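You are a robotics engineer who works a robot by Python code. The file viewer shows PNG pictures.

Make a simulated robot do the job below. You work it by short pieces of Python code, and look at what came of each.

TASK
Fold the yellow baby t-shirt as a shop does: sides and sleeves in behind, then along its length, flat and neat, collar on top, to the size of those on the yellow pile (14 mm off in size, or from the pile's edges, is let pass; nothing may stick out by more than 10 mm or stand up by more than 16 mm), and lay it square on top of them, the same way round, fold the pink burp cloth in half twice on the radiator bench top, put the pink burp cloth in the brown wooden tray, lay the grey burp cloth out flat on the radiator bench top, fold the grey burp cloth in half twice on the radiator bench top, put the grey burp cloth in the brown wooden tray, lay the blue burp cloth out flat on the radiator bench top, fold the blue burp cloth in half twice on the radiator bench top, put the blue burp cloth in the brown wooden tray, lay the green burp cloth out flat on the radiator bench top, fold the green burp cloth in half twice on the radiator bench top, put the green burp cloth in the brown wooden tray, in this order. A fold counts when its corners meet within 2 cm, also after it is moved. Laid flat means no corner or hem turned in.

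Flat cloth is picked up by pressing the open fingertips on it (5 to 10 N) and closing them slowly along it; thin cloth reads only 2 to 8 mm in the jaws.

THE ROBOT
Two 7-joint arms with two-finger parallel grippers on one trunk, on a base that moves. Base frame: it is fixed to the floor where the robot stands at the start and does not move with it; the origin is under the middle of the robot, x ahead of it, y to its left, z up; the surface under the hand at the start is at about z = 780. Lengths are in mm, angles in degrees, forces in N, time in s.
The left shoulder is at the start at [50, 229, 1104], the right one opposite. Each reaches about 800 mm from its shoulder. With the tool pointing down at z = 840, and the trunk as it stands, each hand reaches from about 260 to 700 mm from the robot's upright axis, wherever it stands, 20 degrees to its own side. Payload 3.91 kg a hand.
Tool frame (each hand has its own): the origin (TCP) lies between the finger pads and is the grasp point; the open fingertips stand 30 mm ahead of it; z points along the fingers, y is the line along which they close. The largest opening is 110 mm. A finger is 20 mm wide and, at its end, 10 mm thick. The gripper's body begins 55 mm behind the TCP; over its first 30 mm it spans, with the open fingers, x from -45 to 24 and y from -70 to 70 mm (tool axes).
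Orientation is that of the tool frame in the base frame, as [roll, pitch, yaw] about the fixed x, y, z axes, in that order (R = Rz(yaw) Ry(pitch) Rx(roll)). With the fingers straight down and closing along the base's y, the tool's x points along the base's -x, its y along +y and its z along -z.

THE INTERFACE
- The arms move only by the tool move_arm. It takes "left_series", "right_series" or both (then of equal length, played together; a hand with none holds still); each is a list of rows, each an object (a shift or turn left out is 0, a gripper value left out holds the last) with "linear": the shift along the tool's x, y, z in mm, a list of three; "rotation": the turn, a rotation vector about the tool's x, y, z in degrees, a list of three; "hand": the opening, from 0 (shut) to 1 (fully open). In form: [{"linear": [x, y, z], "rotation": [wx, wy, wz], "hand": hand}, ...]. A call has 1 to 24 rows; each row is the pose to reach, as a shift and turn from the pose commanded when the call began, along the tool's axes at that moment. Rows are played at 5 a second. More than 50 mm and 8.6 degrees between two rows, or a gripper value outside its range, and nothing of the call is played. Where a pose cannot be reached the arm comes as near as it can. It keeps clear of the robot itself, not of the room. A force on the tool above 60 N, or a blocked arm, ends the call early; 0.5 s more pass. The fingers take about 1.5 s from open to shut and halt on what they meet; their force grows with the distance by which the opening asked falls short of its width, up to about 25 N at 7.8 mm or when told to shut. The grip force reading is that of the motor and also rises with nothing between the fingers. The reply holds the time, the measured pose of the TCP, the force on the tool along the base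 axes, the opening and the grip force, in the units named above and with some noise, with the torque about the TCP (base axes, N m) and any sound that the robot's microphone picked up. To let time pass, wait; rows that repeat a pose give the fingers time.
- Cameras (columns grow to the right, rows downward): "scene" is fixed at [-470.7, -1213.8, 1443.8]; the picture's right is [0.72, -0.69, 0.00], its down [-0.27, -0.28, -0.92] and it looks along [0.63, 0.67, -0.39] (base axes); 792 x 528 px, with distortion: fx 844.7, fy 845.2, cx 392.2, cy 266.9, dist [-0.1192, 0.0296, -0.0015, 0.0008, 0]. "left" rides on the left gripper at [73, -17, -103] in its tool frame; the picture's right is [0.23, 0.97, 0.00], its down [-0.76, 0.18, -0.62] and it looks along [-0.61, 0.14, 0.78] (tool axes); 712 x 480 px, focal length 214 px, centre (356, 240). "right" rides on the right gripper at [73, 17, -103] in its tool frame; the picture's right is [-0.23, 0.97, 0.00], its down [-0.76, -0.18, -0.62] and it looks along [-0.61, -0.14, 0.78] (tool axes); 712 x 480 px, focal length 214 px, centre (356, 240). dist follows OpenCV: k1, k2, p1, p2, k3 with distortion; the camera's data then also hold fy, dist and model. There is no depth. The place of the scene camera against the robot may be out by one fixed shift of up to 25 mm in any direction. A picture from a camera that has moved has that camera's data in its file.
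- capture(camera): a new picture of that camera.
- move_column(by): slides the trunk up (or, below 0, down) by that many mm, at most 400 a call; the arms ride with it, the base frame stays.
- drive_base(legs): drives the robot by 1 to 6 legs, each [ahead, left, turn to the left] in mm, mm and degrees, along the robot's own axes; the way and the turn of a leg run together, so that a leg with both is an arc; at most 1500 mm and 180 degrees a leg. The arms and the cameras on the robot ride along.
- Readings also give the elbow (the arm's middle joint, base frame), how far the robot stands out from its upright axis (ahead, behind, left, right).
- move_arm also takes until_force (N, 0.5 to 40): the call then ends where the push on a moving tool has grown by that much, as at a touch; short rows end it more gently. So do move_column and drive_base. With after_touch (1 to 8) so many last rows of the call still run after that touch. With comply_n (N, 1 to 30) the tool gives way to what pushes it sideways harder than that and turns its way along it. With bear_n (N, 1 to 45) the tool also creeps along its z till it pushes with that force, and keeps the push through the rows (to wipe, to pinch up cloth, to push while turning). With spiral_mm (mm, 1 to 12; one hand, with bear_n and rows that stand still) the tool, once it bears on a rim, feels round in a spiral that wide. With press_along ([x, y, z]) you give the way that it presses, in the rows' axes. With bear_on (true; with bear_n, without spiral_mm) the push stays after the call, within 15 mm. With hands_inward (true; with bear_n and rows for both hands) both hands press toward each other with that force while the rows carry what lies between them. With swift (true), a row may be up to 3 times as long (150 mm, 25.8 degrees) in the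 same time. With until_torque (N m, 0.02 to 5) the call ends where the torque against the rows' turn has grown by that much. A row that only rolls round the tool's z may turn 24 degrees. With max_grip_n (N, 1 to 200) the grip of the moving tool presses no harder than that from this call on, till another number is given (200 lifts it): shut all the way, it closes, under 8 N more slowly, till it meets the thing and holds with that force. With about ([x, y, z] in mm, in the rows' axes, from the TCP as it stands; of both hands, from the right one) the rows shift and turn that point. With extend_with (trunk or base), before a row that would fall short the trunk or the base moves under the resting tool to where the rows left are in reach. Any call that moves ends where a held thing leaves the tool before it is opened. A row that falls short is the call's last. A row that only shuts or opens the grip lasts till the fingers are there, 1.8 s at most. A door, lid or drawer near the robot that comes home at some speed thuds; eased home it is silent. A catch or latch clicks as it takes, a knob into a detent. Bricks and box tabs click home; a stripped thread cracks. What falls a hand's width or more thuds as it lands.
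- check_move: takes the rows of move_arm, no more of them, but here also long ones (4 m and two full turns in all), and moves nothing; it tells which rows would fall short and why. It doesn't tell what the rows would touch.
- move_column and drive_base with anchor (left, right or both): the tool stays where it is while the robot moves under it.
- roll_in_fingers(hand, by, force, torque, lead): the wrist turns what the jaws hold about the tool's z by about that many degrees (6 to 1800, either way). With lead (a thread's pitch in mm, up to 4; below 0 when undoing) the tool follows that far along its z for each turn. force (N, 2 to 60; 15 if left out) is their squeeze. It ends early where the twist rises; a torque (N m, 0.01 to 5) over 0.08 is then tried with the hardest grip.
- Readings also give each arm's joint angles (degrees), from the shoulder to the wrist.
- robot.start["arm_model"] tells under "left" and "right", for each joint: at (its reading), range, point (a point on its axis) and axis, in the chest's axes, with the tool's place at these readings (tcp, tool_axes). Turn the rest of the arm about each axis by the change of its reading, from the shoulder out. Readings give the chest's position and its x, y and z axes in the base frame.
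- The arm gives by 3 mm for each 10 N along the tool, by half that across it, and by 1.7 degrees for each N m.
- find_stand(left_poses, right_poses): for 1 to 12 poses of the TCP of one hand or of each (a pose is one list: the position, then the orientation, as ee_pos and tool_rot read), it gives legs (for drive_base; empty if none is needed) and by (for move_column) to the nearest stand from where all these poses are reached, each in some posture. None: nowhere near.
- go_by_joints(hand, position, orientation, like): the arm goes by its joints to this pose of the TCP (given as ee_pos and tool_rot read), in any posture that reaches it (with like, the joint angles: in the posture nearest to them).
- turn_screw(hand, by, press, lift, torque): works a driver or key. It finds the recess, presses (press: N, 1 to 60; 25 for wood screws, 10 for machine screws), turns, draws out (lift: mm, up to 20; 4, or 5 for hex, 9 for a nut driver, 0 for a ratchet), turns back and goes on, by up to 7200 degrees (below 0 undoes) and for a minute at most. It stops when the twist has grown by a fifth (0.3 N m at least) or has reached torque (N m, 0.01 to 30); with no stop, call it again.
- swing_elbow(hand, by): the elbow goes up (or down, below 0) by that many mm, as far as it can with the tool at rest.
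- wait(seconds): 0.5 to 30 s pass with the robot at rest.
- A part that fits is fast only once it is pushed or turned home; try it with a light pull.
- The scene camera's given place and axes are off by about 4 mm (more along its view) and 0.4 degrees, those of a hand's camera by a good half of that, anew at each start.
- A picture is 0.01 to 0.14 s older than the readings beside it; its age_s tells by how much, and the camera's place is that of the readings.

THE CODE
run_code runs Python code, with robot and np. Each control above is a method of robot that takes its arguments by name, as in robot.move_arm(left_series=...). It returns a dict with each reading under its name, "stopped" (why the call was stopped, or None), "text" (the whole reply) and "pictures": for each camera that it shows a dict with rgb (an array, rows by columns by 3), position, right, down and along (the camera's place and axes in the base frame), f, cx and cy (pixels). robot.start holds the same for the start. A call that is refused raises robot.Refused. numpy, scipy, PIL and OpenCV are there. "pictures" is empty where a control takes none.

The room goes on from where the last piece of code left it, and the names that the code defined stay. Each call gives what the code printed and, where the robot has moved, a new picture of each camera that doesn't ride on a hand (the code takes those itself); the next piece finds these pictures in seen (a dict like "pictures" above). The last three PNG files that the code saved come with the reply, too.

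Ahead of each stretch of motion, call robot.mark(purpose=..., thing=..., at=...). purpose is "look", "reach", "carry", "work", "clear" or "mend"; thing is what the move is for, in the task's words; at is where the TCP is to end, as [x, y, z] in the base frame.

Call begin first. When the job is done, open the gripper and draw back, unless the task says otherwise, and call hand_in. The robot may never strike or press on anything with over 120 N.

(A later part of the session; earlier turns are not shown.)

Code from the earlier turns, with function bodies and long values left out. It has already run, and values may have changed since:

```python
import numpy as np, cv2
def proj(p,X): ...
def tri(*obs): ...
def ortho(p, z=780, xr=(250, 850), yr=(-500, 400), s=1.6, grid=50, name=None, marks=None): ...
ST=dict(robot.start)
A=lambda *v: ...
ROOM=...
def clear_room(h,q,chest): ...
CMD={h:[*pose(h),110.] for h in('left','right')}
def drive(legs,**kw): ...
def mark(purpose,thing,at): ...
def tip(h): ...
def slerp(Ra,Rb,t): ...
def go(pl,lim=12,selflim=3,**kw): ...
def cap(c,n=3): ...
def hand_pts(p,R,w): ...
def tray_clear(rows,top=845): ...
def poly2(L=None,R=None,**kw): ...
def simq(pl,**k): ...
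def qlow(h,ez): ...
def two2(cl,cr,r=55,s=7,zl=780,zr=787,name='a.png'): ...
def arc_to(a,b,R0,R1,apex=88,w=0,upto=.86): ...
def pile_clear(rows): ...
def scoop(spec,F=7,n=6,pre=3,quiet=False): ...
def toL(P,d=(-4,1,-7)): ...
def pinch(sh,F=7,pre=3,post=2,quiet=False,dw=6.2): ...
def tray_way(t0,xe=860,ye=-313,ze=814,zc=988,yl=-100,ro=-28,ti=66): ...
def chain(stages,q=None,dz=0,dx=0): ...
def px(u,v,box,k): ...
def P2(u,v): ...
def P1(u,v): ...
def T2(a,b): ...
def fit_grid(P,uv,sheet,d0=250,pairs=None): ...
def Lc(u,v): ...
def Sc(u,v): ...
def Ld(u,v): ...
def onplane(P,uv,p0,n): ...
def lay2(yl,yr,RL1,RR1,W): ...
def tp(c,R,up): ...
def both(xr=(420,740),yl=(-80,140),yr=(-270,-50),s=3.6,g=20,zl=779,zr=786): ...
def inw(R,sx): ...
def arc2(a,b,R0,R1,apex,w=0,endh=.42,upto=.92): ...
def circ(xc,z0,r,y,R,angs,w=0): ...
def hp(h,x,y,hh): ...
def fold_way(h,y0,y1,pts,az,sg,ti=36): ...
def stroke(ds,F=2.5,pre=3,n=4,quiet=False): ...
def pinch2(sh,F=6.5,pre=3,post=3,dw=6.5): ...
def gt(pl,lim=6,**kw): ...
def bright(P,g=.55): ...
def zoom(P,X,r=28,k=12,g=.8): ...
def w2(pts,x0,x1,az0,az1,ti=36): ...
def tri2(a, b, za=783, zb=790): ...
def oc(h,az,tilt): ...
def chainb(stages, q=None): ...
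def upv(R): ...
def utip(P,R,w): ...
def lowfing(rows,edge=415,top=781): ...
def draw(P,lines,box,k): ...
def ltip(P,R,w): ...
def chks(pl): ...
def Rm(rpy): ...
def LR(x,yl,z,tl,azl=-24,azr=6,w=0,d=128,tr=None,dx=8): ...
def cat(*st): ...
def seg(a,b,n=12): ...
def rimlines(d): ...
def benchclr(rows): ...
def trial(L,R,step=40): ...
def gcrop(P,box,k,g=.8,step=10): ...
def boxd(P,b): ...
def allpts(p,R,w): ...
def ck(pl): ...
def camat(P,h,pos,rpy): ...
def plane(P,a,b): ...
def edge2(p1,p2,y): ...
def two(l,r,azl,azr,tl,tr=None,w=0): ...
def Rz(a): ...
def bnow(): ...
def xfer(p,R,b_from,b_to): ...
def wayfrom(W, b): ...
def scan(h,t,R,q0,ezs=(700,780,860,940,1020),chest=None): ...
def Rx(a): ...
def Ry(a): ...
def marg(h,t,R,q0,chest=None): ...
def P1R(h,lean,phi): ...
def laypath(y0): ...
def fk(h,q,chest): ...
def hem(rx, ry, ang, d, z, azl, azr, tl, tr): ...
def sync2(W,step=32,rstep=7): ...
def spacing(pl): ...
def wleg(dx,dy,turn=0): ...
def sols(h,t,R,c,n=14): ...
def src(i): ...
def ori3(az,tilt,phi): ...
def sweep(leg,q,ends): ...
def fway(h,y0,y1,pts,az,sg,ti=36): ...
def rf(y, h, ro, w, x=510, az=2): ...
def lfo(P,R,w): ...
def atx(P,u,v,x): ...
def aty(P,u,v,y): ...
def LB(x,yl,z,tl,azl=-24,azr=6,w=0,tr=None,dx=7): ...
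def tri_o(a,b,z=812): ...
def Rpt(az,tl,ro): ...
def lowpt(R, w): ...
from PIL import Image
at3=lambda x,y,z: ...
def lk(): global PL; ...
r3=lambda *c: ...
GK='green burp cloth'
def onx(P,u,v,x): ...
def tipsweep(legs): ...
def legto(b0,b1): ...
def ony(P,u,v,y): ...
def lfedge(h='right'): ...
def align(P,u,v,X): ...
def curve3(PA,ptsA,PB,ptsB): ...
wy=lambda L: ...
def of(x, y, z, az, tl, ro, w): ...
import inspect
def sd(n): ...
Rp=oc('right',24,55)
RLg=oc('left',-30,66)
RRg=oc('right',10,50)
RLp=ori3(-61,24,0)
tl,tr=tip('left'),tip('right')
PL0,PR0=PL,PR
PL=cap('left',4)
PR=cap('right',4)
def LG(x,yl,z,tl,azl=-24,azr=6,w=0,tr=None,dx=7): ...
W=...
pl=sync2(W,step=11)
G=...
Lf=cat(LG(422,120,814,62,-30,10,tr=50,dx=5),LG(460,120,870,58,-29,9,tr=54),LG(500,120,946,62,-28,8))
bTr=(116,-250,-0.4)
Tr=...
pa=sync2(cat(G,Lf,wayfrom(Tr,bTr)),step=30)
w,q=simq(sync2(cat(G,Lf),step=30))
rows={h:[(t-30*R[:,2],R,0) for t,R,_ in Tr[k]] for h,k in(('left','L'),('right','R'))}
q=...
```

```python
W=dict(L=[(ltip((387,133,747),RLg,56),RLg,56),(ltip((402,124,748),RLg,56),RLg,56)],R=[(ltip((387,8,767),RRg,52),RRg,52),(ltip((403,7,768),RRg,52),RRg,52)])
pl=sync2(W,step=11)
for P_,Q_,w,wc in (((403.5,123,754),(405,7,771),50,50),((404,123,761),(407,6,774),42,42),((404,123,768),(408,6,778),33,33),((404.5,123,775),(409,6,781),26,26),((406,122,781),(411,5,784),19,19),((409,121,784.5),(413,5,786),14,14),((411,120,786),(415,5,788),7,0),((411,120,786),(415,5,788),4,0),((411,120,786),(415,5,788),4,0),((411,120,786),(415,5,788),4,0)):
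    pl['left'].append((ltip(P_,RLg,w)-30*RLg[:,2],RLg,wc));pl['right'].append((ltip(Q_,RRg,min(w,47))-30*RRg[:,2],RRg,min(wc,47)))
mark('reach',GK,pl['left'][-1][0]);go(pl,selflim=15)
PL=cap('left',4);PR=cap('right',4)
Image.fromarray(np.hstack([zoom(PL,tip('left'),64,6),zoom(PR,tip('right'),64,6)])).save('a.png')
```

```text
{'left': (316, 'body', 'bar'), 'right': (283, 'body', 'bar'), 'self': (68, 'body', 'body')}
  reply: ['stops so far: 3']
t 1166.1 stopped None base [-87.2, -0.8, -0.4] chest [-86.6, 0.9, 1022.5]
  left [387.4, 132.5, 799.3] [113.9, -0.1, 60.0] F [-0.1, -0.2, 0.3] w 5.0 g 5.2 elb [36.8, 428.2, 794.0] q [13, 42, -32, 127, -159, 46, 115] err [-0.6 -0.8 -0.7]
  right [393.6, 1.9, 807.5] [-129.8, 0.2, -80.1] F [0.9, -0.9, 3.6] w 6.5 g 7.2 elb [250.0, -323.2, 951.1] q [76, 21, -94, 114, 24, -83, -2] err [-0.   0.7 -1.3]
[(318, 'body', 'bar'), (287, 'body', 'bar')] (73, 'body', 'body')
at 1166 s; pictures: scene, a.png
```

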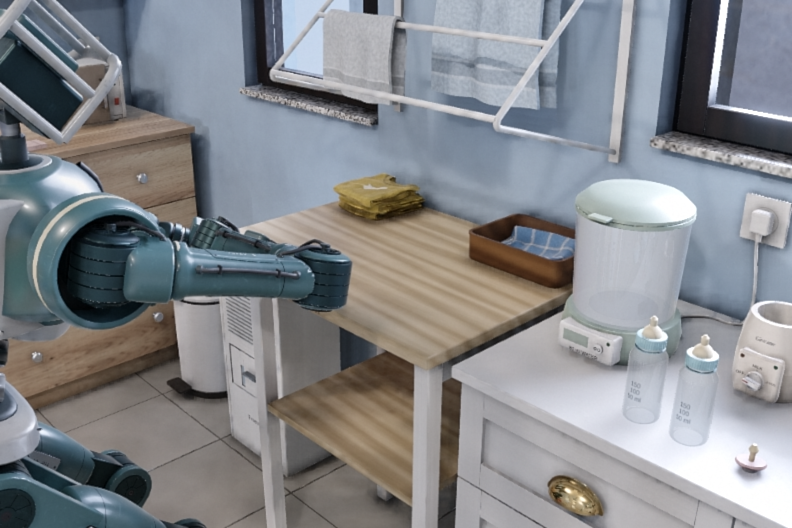

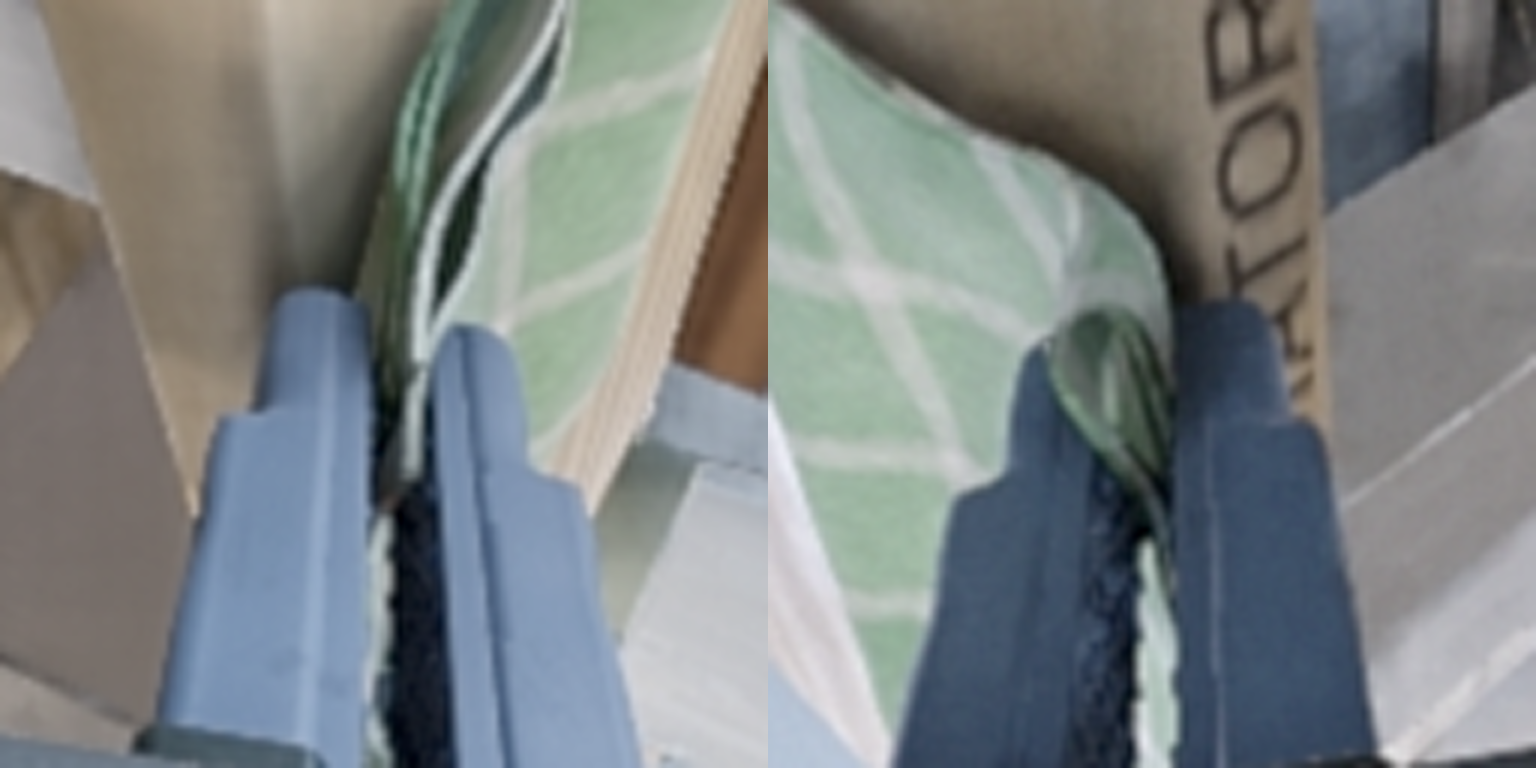

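```python
Lf=cat(LG(422,119,814,62,-30,10,tr=50,dx=5),LG(460,119,870,58,-29,9,tr=54),LG(500,119,942,62,-28,8))
pl=sync2(Lf,step=20);mark('carry',GK,pl['left'][-1][0]);go(pl,selflim=20)
PL=cap('left',4);PR=cap('right',4);PS=cap('scene',4)
Image.fromarray(np.hstack([gcrop(PL,(200,40,440,270),3.3,.8,20),gcrop(PR,(270,40,510,270),3.3,.8,20)])).save('a.png')
Image.fromarray(zoom(PS,(515,60,885),70,7)).save('s.png')
```

```text
{'left': (143, 'body', 'bar'), 'right': (137, 'body', 'bar'), 'self': (62, 'body', 'body')}
  reply: ['stops so far: 3']
t 1168.5 stopped None base [-87.2, -0.8, -0.4] chest [-86.4, 0.9, 1022.7]
  left [476.6, 131.3, 955.4] [118.2, 0.0, 61.9] F [-0.1, -0.6, 0.2] w 5.0 g 4.8 elb [175.1, 392.0, 862.1] q [49, 34, -32, 114, -138, 72, 111] err [-0.  -0.1 -0.7]
  right [481.3, 3.1, 960.7] [-118.0, -0.1, -82.0] F [-0.4, -1.0, 0.2] w 5.2 g 3.9 elb [261.0, -315.0, 1021.7] q [90, 20, -84, 103, 30, -80, -12] err [ 0.5 -0.2 -2.4]
[(142, 'body', 'bar'), (138, 'body', 'bar')] (64, 'body', 'body')
at 1169 s; pictures: scene, a.png, s.png
```

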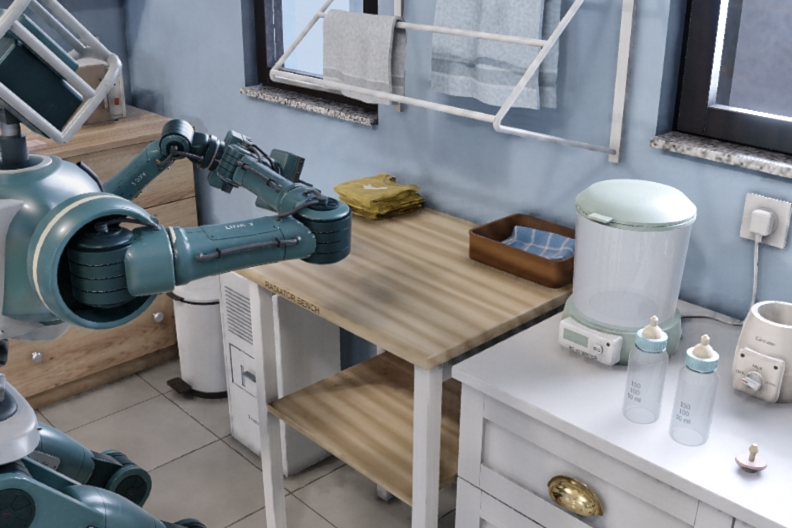

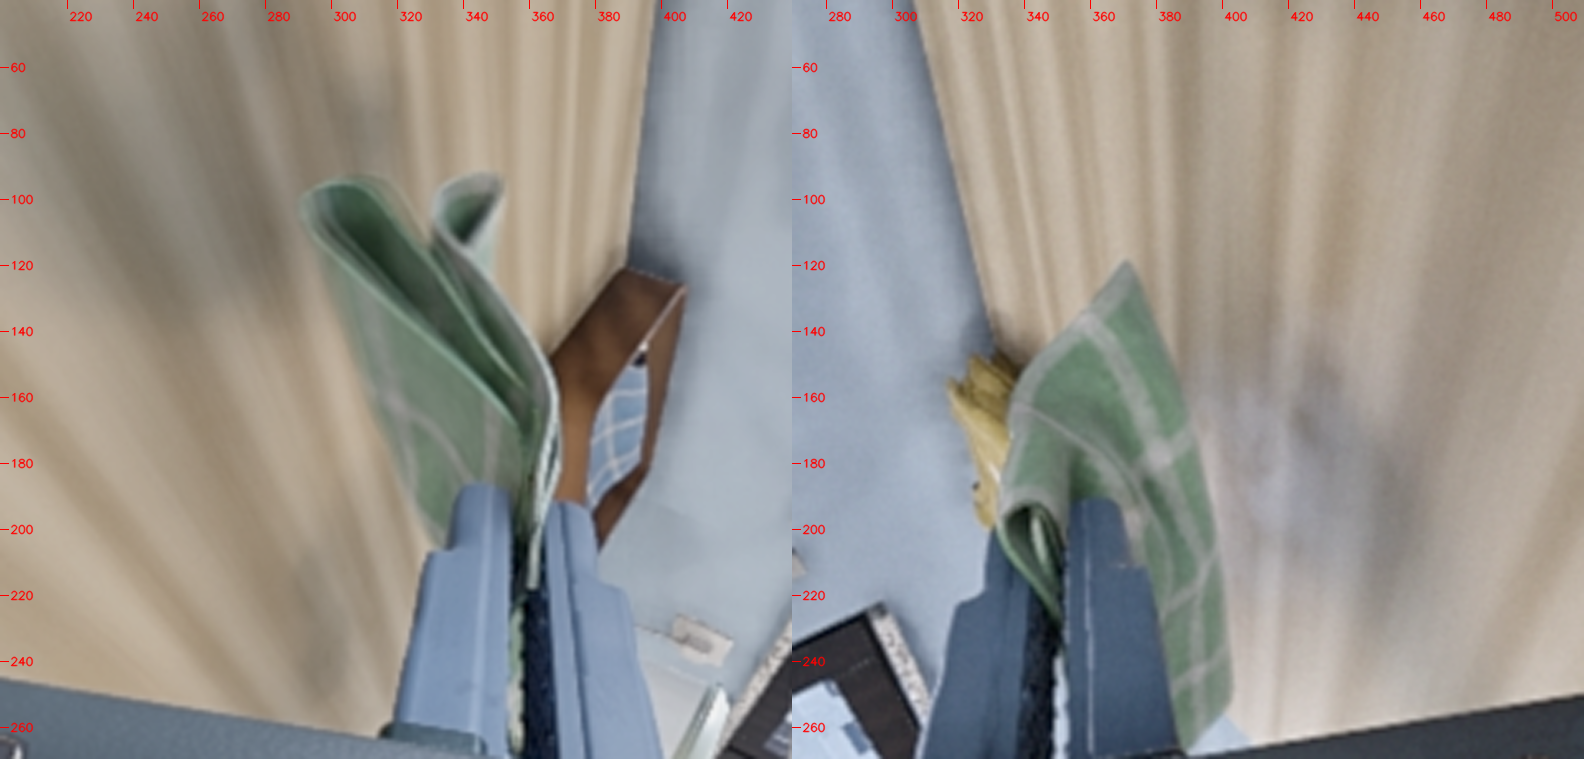

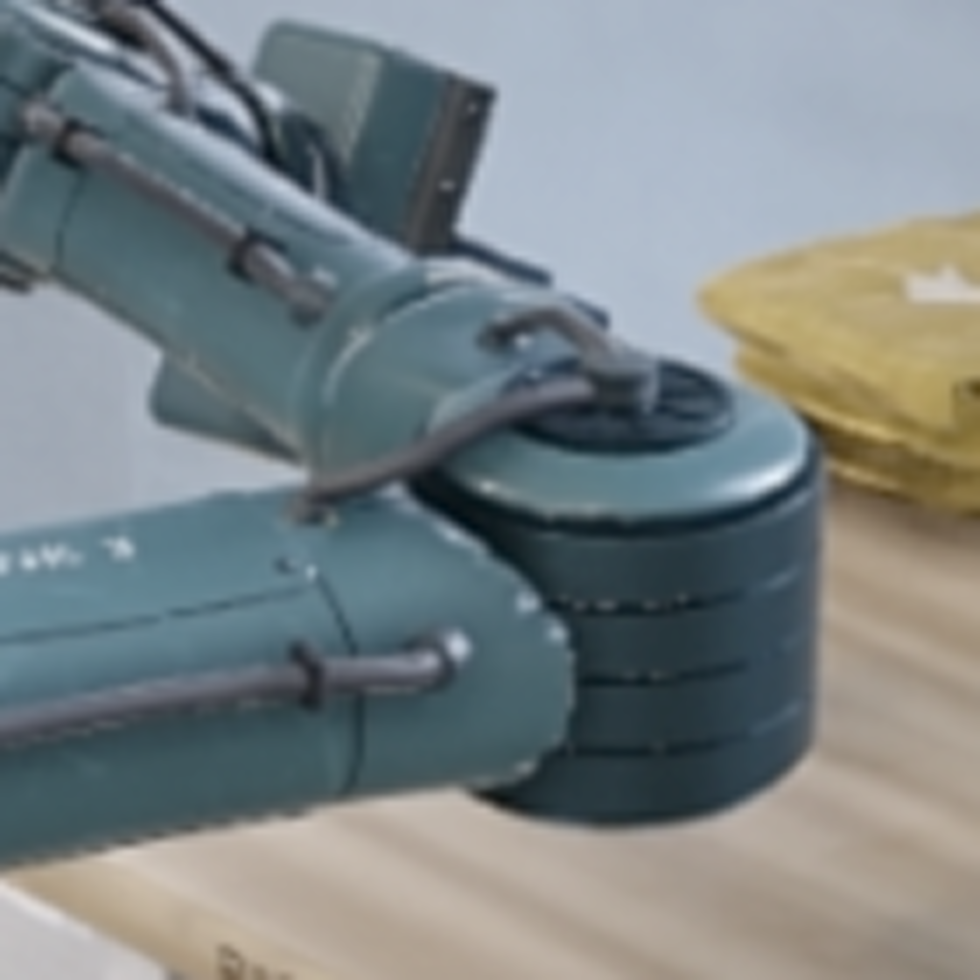

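```python
leg=wleg(116-bnow()[0],-250-bnow()[1]);q={h:np.array(ST[h+'_joint angles'],float) for h in CMD}
sw=sweep(leg,q,{h:tuple(CMD[h]) for h in CMD});print(min(s[0] for s in sw),min(s[1] for s in sw));assert min(s[0] for s in sw)[0]>25
PLh=PL
mark('carry',GK,CMD['left'][0]+A(203,-249,0));r=drive([leg])
print([tip(h).round() for h in CMD])
PL=cap('left',4);PR=cap('right',4);PS=cap('scene',4)
Image.fromarray(np.hstack([bright(PL,.8)['rgb'],bright(PR,.8)['rgb']])).save('h.png')
Image.fromarray(np.hstack([gcrop(PL,(250,20,450,260),4,.7,20),gcrop(PR,(270,20,470,260),4,.7,20)])).save('a.png')
t=tip('left')
for nm,uv in dict(low=(305,93),lowb=(291,103),up=(350,93)).items():
    for dy in(20,10): X=aty(PL,*uv,t[1]+dy);print(nm,dy,(X-t).round(),round(np.linalg.norm(X-t)))
t=tip('right')
for dy in(-18,-8): X=aty(PR,371,119,t[1]+dy);print('R',dy,(X-t).round(),round(np.linalg.norm(X-t)))
```

```text
(49, 'wrist', 'bar') 119.9
t 1172.4 stopped None base [117.9, -247.4, -0.4] chest [118.2, -246.3, 1022.8]
  left [681.5, -116.8, 955.2] [118.2, 0.0, 61.8] F [-0.1, -0.4, -0.2] w 5.0 g 4.5 elb [380.1, 144.8, 862.0] q [49, 34, -32, 114, -138, 72, 111] err [0. 0. 0.]
  right [686.0, -244.9, 960.2] [-118.0, -0.1, -82.1] F [-0.4, -1.0, 0.5] w 5.2 g 3.9 elb [465.1, -562.0, 1022.1] q [90, 20, -85, 103, 30, -80, -12] err [0. 0. 0.]
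[array([ 705., -129.,  941.]), array([ 712., -241.,  946.])]
low 20 [ 63.  20. -86.] 108
low 10 [ 76.  10. -99.] 125
lowb 20 [ 46.  20. -87.] 101
lowb 10 [  58.   10. -100.] 117
up 20 [ 81.  20. -53.] 98
up 10 [ 96.  10. -63.] 115
R -18 [ 92. -18. -75.] 119
R -8 [121.  -8. -92.] 152
at 1173 s; pictures: scene, h.png, a.png
```

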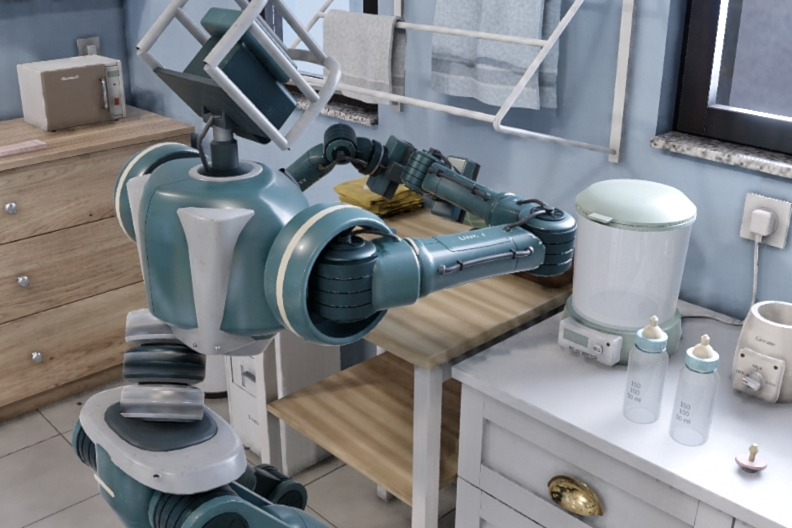

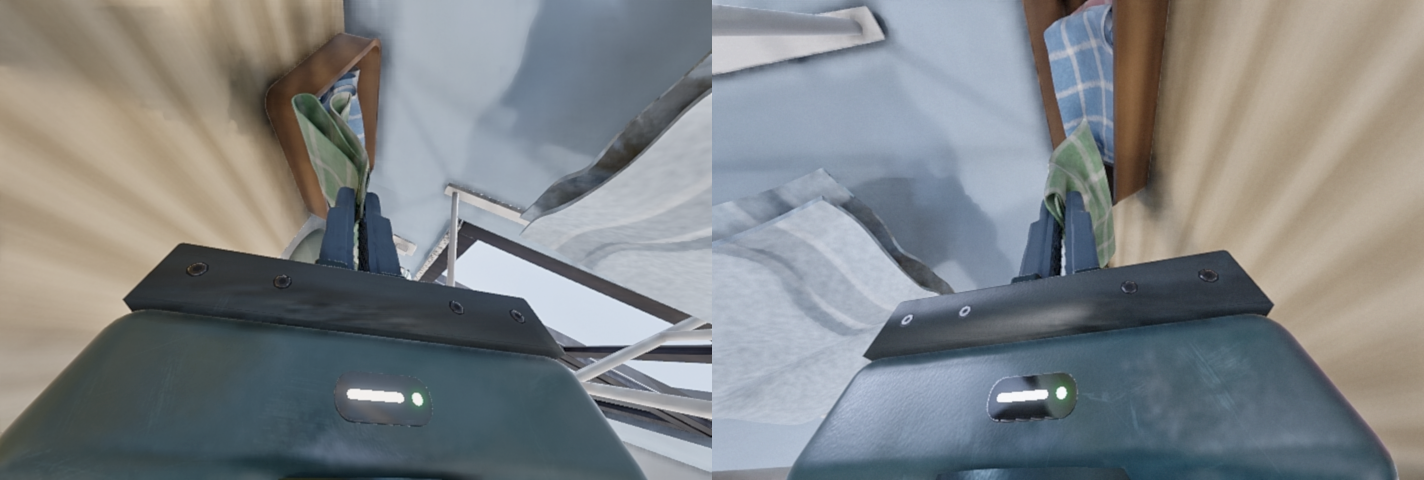

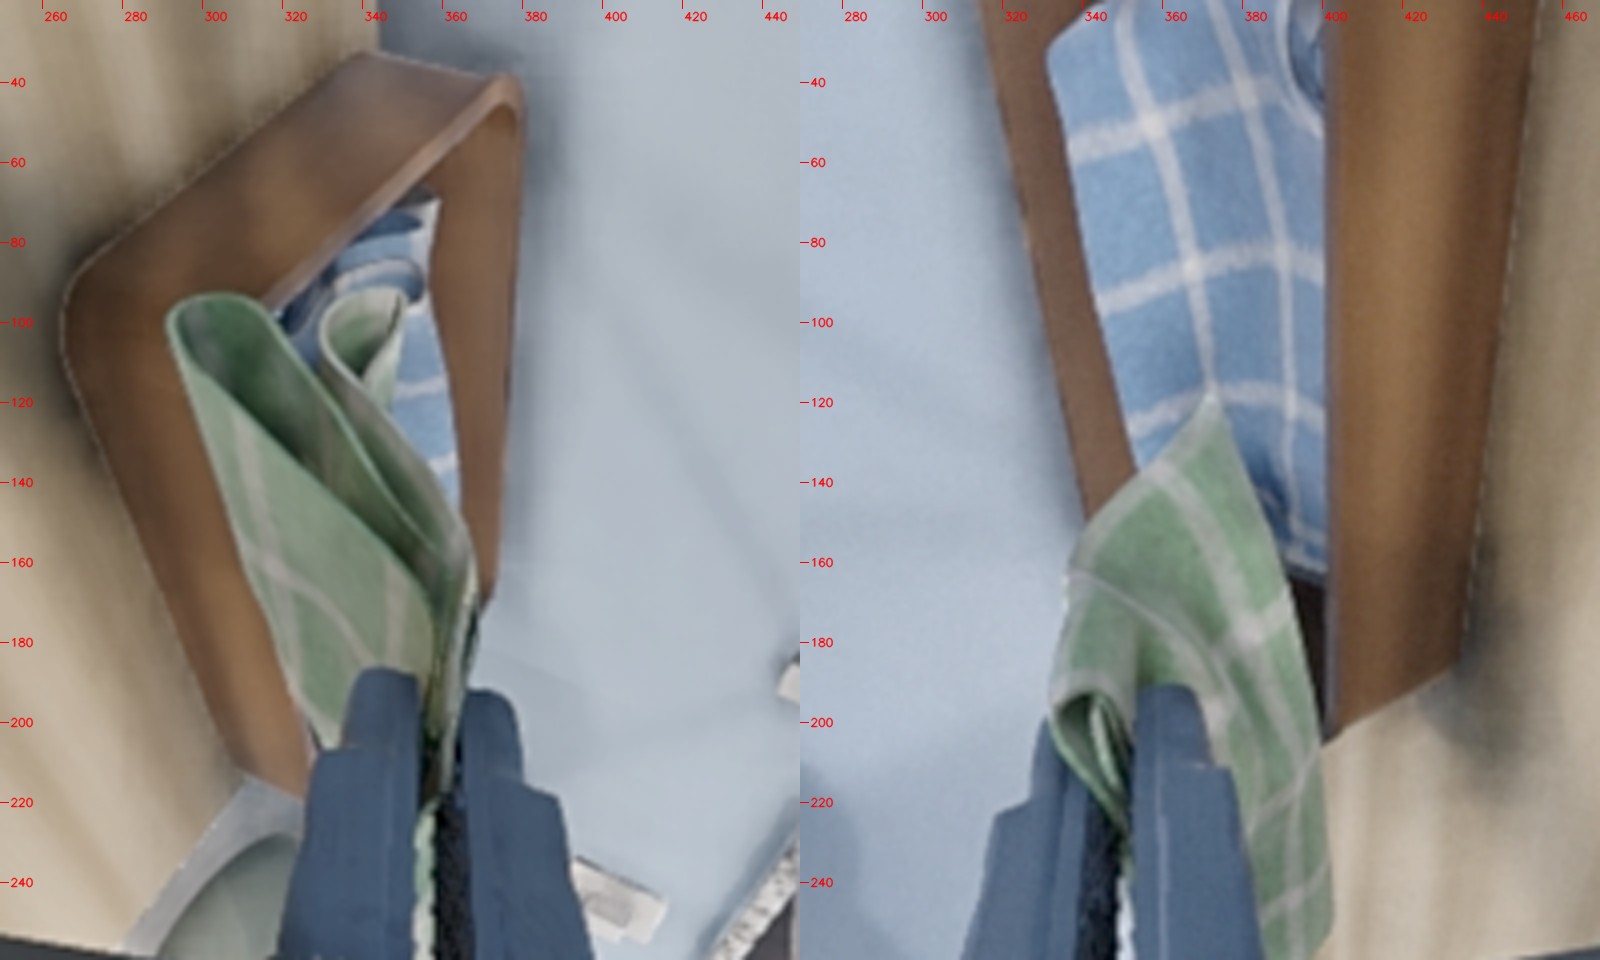

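```python
Tr=cat(LG(760,-160,950,66,-27,4,tr=64),LG(820,-194,946,65,-26,0,tr=60),LG(862,-210,930,62,-26,-2,tr=56),LG(874,-210,912,60,-26,-2,tr=54),LG(862,-210,892,57,-26,-2,tr=54),LG(848,-210,868,54,-26,-2,tr=53),LG(840,-210,848,52,-26,-2),LG(838,-210,830,50,-26,-2))
q=None
rows={h:[(t-30*R[:,2],R,0) for t,R,_ in Tr[k]] for h,k in(('left','L'),('right','R'))}
for i in range(len(rows['left'])):
    ww,q=simq({h:rows[h][i:i+1] for h in rows},q=q);print(i,ww,tray_clear([(rows['left'][i][0]+A(4,-1,7),rows['left'][i][1],17)])[0],tray_clear([rows['right'][i][:2]+(17,)])[0],[benchclr(rows[h][i:i+1])[0] for h in rows])
print(ck(sync2(Tr,step=25)))
a=ortho(bright(PR,.7),825,(770,990),(-390,-120),3.6,20);Image.fromarray(a).save('o.png')
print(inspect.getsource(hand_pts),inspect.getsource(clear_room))
```

```text
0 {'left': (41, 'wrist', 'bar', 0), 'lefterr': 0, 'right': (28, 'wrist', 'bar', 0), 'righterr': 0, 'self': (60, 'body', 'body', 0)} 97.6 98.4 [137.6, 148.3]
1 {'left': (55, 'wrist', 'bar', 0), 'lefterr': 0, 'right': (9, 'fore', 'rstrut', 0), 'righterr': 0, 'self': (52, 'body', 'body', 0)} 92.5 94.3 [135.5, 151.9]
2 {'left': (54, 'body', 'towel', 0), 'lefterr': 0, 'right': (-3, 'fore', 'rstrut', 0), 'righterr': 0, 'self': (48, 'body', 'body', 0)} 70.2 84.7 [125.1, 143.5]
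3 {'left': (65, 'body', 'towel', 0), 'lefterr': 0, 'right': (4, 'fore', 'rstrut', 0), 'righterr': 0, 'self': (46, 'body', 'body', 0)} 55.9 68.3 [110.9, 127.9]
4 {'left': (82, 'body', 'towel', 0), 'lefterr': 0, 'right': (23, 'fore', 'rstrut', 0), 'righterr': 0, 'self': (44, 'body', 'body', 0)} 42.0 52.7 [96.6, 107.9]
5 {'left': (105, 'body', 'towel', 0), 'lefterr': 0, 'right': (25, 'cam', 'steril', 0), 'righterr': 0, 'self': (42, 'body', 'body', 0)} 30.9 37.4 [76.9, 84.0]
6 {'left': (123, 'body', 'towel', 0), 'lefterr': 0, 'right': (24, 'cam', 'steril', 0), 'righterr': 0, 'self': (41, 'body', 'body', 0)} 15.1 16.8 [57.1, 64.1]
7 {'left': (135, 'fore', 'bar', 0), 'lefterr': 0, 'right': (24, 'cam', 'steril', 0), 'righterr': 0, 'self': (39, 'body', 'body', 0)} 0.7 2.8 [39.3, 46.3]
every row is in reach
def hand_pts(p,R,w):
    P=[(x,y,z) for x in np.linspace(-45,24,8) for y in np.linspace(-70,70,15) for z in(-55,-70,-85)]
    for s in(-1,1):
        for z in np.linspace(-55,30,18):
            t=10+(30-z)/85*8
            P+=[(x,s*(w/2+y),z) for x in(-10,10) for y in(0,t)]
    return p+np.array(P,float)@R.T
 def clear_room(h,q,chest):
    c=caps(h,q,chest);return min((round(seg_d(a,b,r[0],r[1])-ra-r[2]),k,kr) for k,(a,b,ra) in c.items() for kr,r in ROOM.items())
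at 1173 s; pictures: scene, o.png
```

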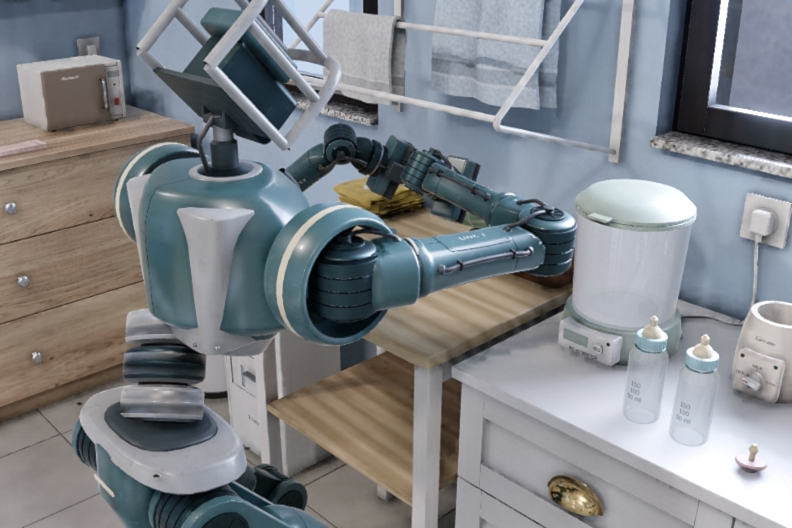

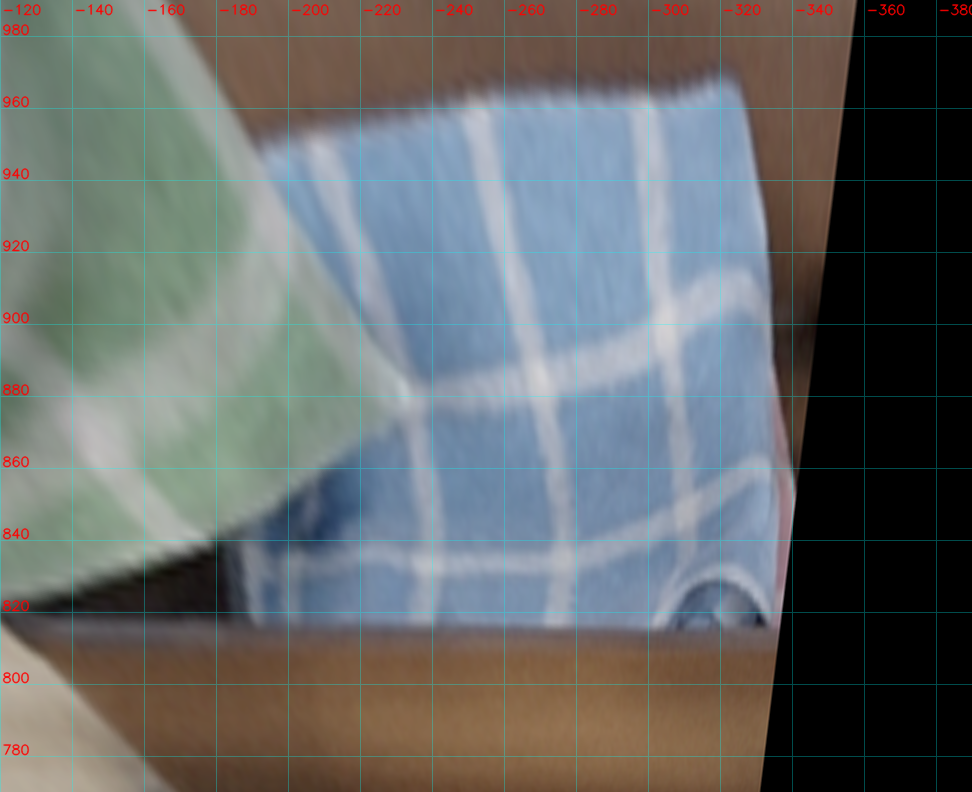

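```python
def evalT(Tr):
    q=None;rows={h:[(t-30*R[:,2],R,0) for t,R,_ in Tr[k]] for h,k in(('left','L'),('right','R'))}
    for i in range(len(rows['left'])):
        ww,q=simq({h:rows[h][i:i+1] for h in rows},q=q);print(i,Tr['L'][i][0],ww['left'][:3],ww['right'][:3],ww['self'][0],ww['lefterr'],ww['righterr'],tray_clear([(rows['left'][i][0]+A(4,-1,7),rows['left'][i][1],17)])[0],tray_clear([rows['right'][i][:2]+(17,)])[0])
print(ROOM)
Tr=cat(LG(760,-160,948,67,-27,3),LG(818,-188,942,68,-27,-3,tr=67),LG(856,-200,930,68,-27,-5,tr=65),LG(870,-202,914,65,-27,-5,tr=62),LG(866,-203,896,60,-27,-5,tr=58),LG(857,-204,874,54,-27,-5,tr=53),LG(851,-204,852,49,-27,-5),LG(849,-204,834,45,-27,-5))
evalT(Tr)
```

```text
{'bar': (array([ 586., -368., 1139.]), array([ 586.,  250., 1139.]), 9), 'lstrut': (array([ 586.,  250., 1130.]), array([ 955.,  246., 1025.]), 9), 'rstrut': (array([ 586., -360., 1130.]), array([ 955., -360., 1025.]), 9), 'bar2': (array([ 665., -368., 1265.]), array([ 665.,  250., 1265.]), 9), 'lup': (array([ 586.,  250., 1139.]), array([ 700.,  250., 1320.]), 9), 'rup': (array([ 586., -368., 1139.]), array([ 700., -368., 1320.]), 9), 'steril': (array([ 715., -535.,  800.]), array([ 715., -535.,  960.]), 95), 'towel': (array([ 835., -315., 1135.]), array([ 835.,    0., 1135.]), 30), 'towel2': (array([ 740.,   25., 1117.]), array([ 740.,  225., 1117.]), 32)}
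0 [ 760. -160.  948.] (46, 'wrist', 'bar') (41, 'wrist', 'bar') 60 0 0 95.5 95.9
1 [ 818. -188.  942.] (66, 'wrist', 'bar') (38, 'fore', 'rstrut') 51 0 0 84.7 89.3
2 [ 856. -200.  930.] (68, 'body', 'towel') (33, 'fore', 'rstrut') 48 0 0 59.3 68.6
3 [ 870. -202.  914.] (72, 'body', 'towel') (34, 'fore', 'rstrut') 46 0 0 48.5 55.1
4 [ 866. -203.  896.] (82, 'body', 'towel') (37, 'fore', 'rstrut') 43 0 0 39.9 46.5
5 [ 857. -204.  874.] (96, 'body', 'towel') (38, 'cam', 'steril') 39 0 0 31.0 40.4
6 [ 851. -204.  852.] (111, 'wrist', 'towel') (37, 'cam', 'steril') 36 0 0 23.4 28.1
7 [ 849. -204.  834.] (112, 'wrist', 'towel') (37, 'cam', 'steril') 33 0 0 14.7 15.7
at 1173 s; pictures: none, as the robot has not moved
```

```python
st=cat(LG(760,-160,950,67,-27,3),LG(818,-188,944,68,-27,-3,tr=67),LG(860,-200,933,68,-27,-5,tr=65))
pl=sync2(st,step=22);print(tray_clear([(p+A(4,-1,7),R,w) for p,R,w in pl['left']]))
mark('carry',GK,A(849,-204,834)-30*oc('left',-27,45)[:,2]);gt(pl,selflim=20,lim=12)
PL0,PR0=PL,PR
PL=cap('left',4);PR=cap('right',4)
Image.fromarray(np.hstack([gcrop(PL,(240,40,480,270),3.3,.7,20),gcrop(PR,(250,40,490,270),3.3,.7,20)])).save('a.png');print(PL['position'],PR['position'])
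```

```text
(np.float64(62.0), 7, [781.0, -132.0, 907.0])
tray (np.float64(70.2), 7, [765.0, -258.0, 912.0])
{'left': (42, 'wrist', 'bar'), 'right': (30, 'fore', 'rstrut'), 'self': (48, 'body', 'body')}
  reply: ['stops so far: 3']
t 1175.3 stopped None base [118.1, -247.7, -0.4] chest [118.4, -246.3, 1021.8]
  left [835.1, -187.6, 944.4] [112.2, -0.3, 62.9] F [-0.4, -0.4, -0.3] w 5.0 g 4.8 elb [445.9, 37.0, 891.0] q [62, 13, -38, 72, -145, 50, 99] err [-0.1 -0.2  0.2]
  right [840.1, -308.7, 952.6] [-114.8, -0.1, -94.9] F [-0.5, -0.6, 0.9] w 5.2 g 3.7 elb [474.0, -522.9, 1016.0] q [89, 12, -86, 66, 27, -63, -18] err [ 0.2  0.9 -0.1]
[(63, 'body', 'towel'), (30, 'fore', 'rstrut')] (47, 'body', 'body')
[776.0935  -77.2195  968.78475] [ 732.72004 -372.16836  978.12228]
at 1175 s; pictures: scene, a.png
```

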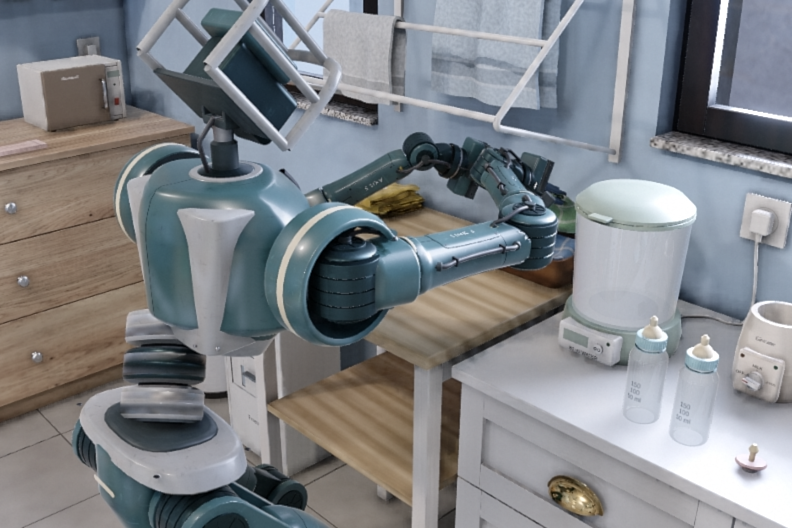

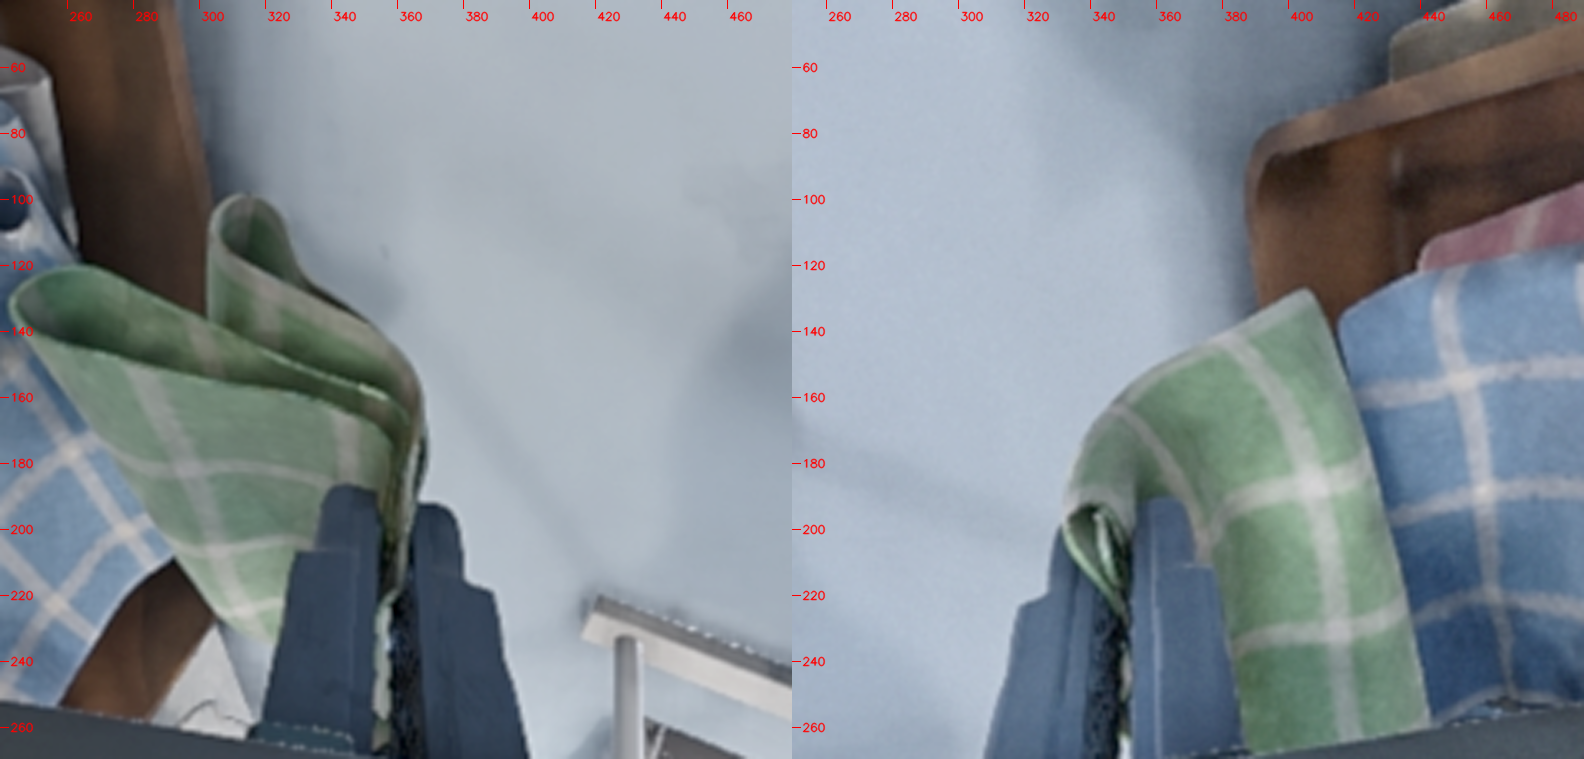

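```python
t=tip('left');print(t)
for nm,uv in dict(low=(250,123),lowb=(243,133),lowf=(268,120),up=(313,98),upb=(303,110)).items():
    for dy in(24,16,8): X=aty(PL,*uv,t[1]+dy);print(nm,dy,X.round(),(X-t).round(),round(np.linalg.norm(X-t)))
t=tip('right')
for dy in(-20,-14,-8): X=aty(PR,406,127,t[1]+dy);print('R',dy,X.round(),(X-t).round(),round(np.linalg.norm(X-t)))
Image.fromarray(np.hstack([gcrop(PL,(150,30,390,290),3.3,.7,20),gcrop(PR,(340,60,580,320),3.3,.7,20)])).save('a.png')
# blue's far right corner, two views
Image.fromarray(np.hstack([gcrop(PR0,(300,0,460,180),4,.7,20),gcrop(PL0,(290,40,400,220),4,.7,20)])).save('b.png')
```

```text
[ 860. -200.  933.]
low 24 [ 872. -176.  845.] [ 12.  24. -88.] 92
low 16 [ 880. -184.  835.] [ 20.  16. -98.] 101
low 8 [ 887. -192.  825.] [  27.    8. -108.] 112
lowb 24 [ 861. -176.  847.] [  1.  24. -86.] 89
lowb 16 [ 868. -184.  837.] [  8.  16. -96.] 97
lowb 8 [ 875. -192.  828.] [  15.    8. -105.] 107
lowf 24 [ 880. -176.  854.] [ 20.  24. -79.] 85
lowf 16 [ 889. -184.  845.] [ 29.  16. -88.] 94
lowf 8 [ 897. -192.  835.] [ 37.   8. -98.] 105
up 24 [ 918. -176.  869.] [ 58.  24. -64.] 90
up 16 [ 929. -184.  860.] [ 69.  16. -73.] 101
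up 8 [ 940. -192.  852.] [ 80.   8. -81.] 114
upb 24 [ 901. -176.  870.] [ 41.  24. -63.] 79
upb 16 [ 912. -184.  862.] [ 52.  16. -71.] 90
upb 8 [ 922. -192.  854.] [ 62.   8. -79.] 101
R -20 [ 949. -332.  836.] [  82.  -20. -104.] 134
R -14 [ 981. -326.  815.] [ 114.  -14. -125.] 170
R -8 [1013. -320.  794.] [ 146.   -8. -146.] 207
at 1175 s; pictures: a.png, b.png
```

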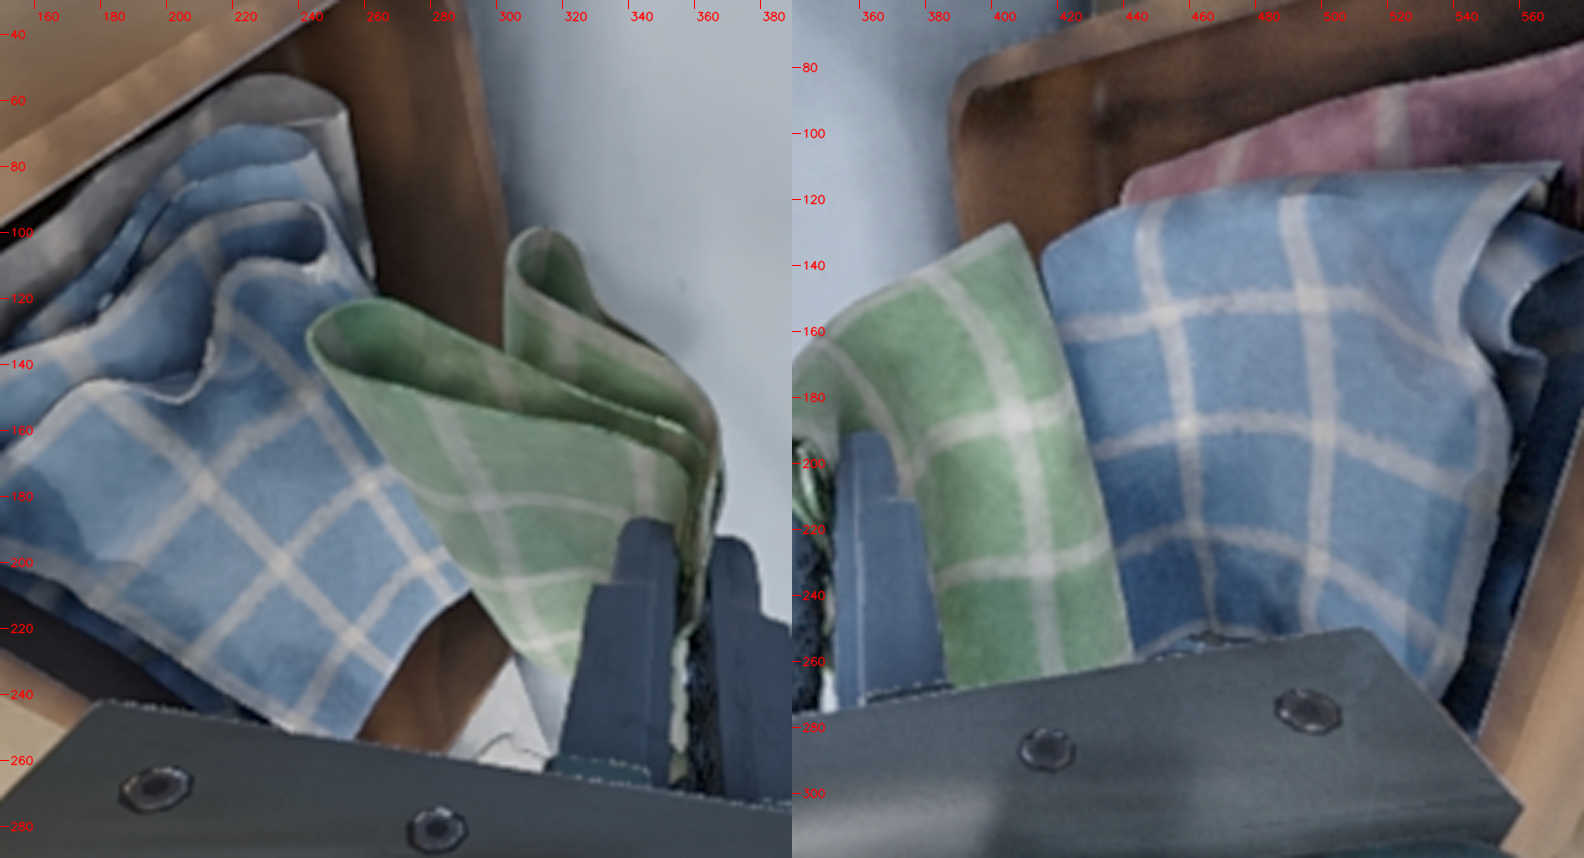

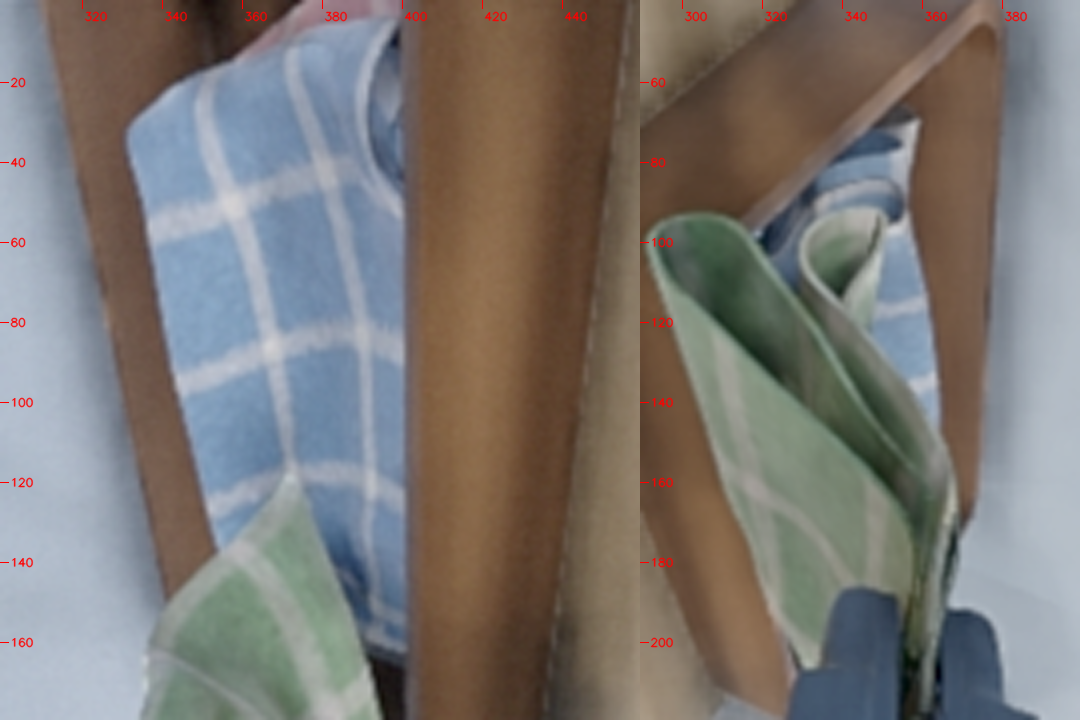

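```python
print('far right corner',tri((PR0,331,32),(PR,415,137)))
for a,b in (((357,51),(453,153)),((367.5,88),(459,188)),((373,120),(461,221)),((381,44),(498,150)),((389,83),(499.5,189.5)),((391.5,119),(498,228)),((336,57),(421,160)),((343,96),(430,195))): print(tri((PR0,*a),(PR,*b)))
print('far left loop',tri((PL0,354.5,92),(PL,248,100)),'lower loop',tri((PL0,353,74),(PL,244,74)),'grey',tri((PL0,358,70),(PL,254,65)))
print('rim far right corner',proj(PR,A(963,-368,840)),proj(PL,A(958,-200,835)),proj(PL,A(968,-200,835)))
for X in (A(881,-240,826),A(880,-275,828)): print(proj(PL,X+A(-4.5,3,-6)))
```

```text
far right corner (array([ 921.2, -325.9,  845.4]), [0.2, 0.2])
(array([ 892.6, -306.4,  828.4]), [1.2, 1.2])
(array([ 897.7, -266.2,  816.5]), [1.1, 1.1])
(array([ 896.8, -225.4,  813.9]), [0.4, 0.4])
(array([ 855.7, -309.4,  819.2]), [0.7, 0.7])
(array([ 857.9, -272.4,  809.8]), [0.4, 0.4])
(array([ 854.7, -233.3,  810.5]), [0.5, 0.5])
(array([ 915.2, -304. ,  846.5]), [0.9, 0.9])
(array([ 909.3, -265.3,  846.6]), [3.8, 3.8])
far left loop (array([ 893.7, -176.6,  825.9]), [0.3, 0.3]) lower loop (array([ 909.3, -166.4,  814.4]), [2.3, 2.3]) grey (array([ 921.3, -165.7,  815.2]), [1.7, 1.7])
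rim far right corner [389.84654529  90.0340422 ] [307.96055725  92.09072734] [313.21527357  86.89362135]
[257.86166631 170.94383869]
[270.66800915 195.10580862]
at 1175 s; pictures: none, as the robot has not moved
```

```python
st=cat(LG(870,-198,944,69,-27,-6,tr=68),LG(890,-199,944,69,-27,-6,tr=68),LG(904,-200,936,68,-27,-6,tr=67))
pl=sync2(st,step=12);print(simq(pl)[0],ck(pl))
gt(pl,selflim=20,lim=12)
PL=cap('left',4);PR=cap('right',4)
Image.fromarray(np.hstack([gcrop(PL,(170,50,410,290),3.3,.7,20),gcrop(PR,(320,60,560,300),3.3,.7,20)])).save('a.png');print(PL['position'],PR['position'])
```

```text
{'left': (44, 'body', 'towel', 3), 'lefterr': 0, 'right': (26, 'fore', 'rstrut', 3), 'righterr': 0, 'self': (47, 'body', 'body', 0)} every row is in reach
tray (np.float64(67.1), 4, [803.0, -325.0, 912.0])
{'left': (44, 'body', 'towel'), 'right': (26, 'fore', 'rstrut'), 'self': (47, 'body', 'body')}
  reply: ['stops so far: 3']
t 1176.9 stopped None base [118.1, -247.7, -0.4] chest [118.3, -246.4, 1021.8]
  left [878.8, -187.9, 947.8] [111.9, -0.2, 63.0] F [-0.1, -0.6, 0.1] w 5.0 g 4.9 elb [462.0, 10.9, 923.1] q [68, 8, -38, 55, -139, 43, 90] err [-0.4 -0.5  0.6]
  right [883.0, -308.1, 954.6] [-112.8, -0.1, -95.8] F [-0.5, -0.7, 1.1] w 5.2 g 4.5 elb [478.1, -482.0, 1016.2] q [88, 5, -85, 49, 26, -54, -21] err [-0.5  1.  -0.1]
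[(48, 'body', 'towel'), (26, 'body', 'rstrut')] (47, 'body', 'body')
[819.99225 -77.5215  971.28075] [ 774.0186  -369.558    976.38476]
at 1178 s; pictures: scene, a.png
```

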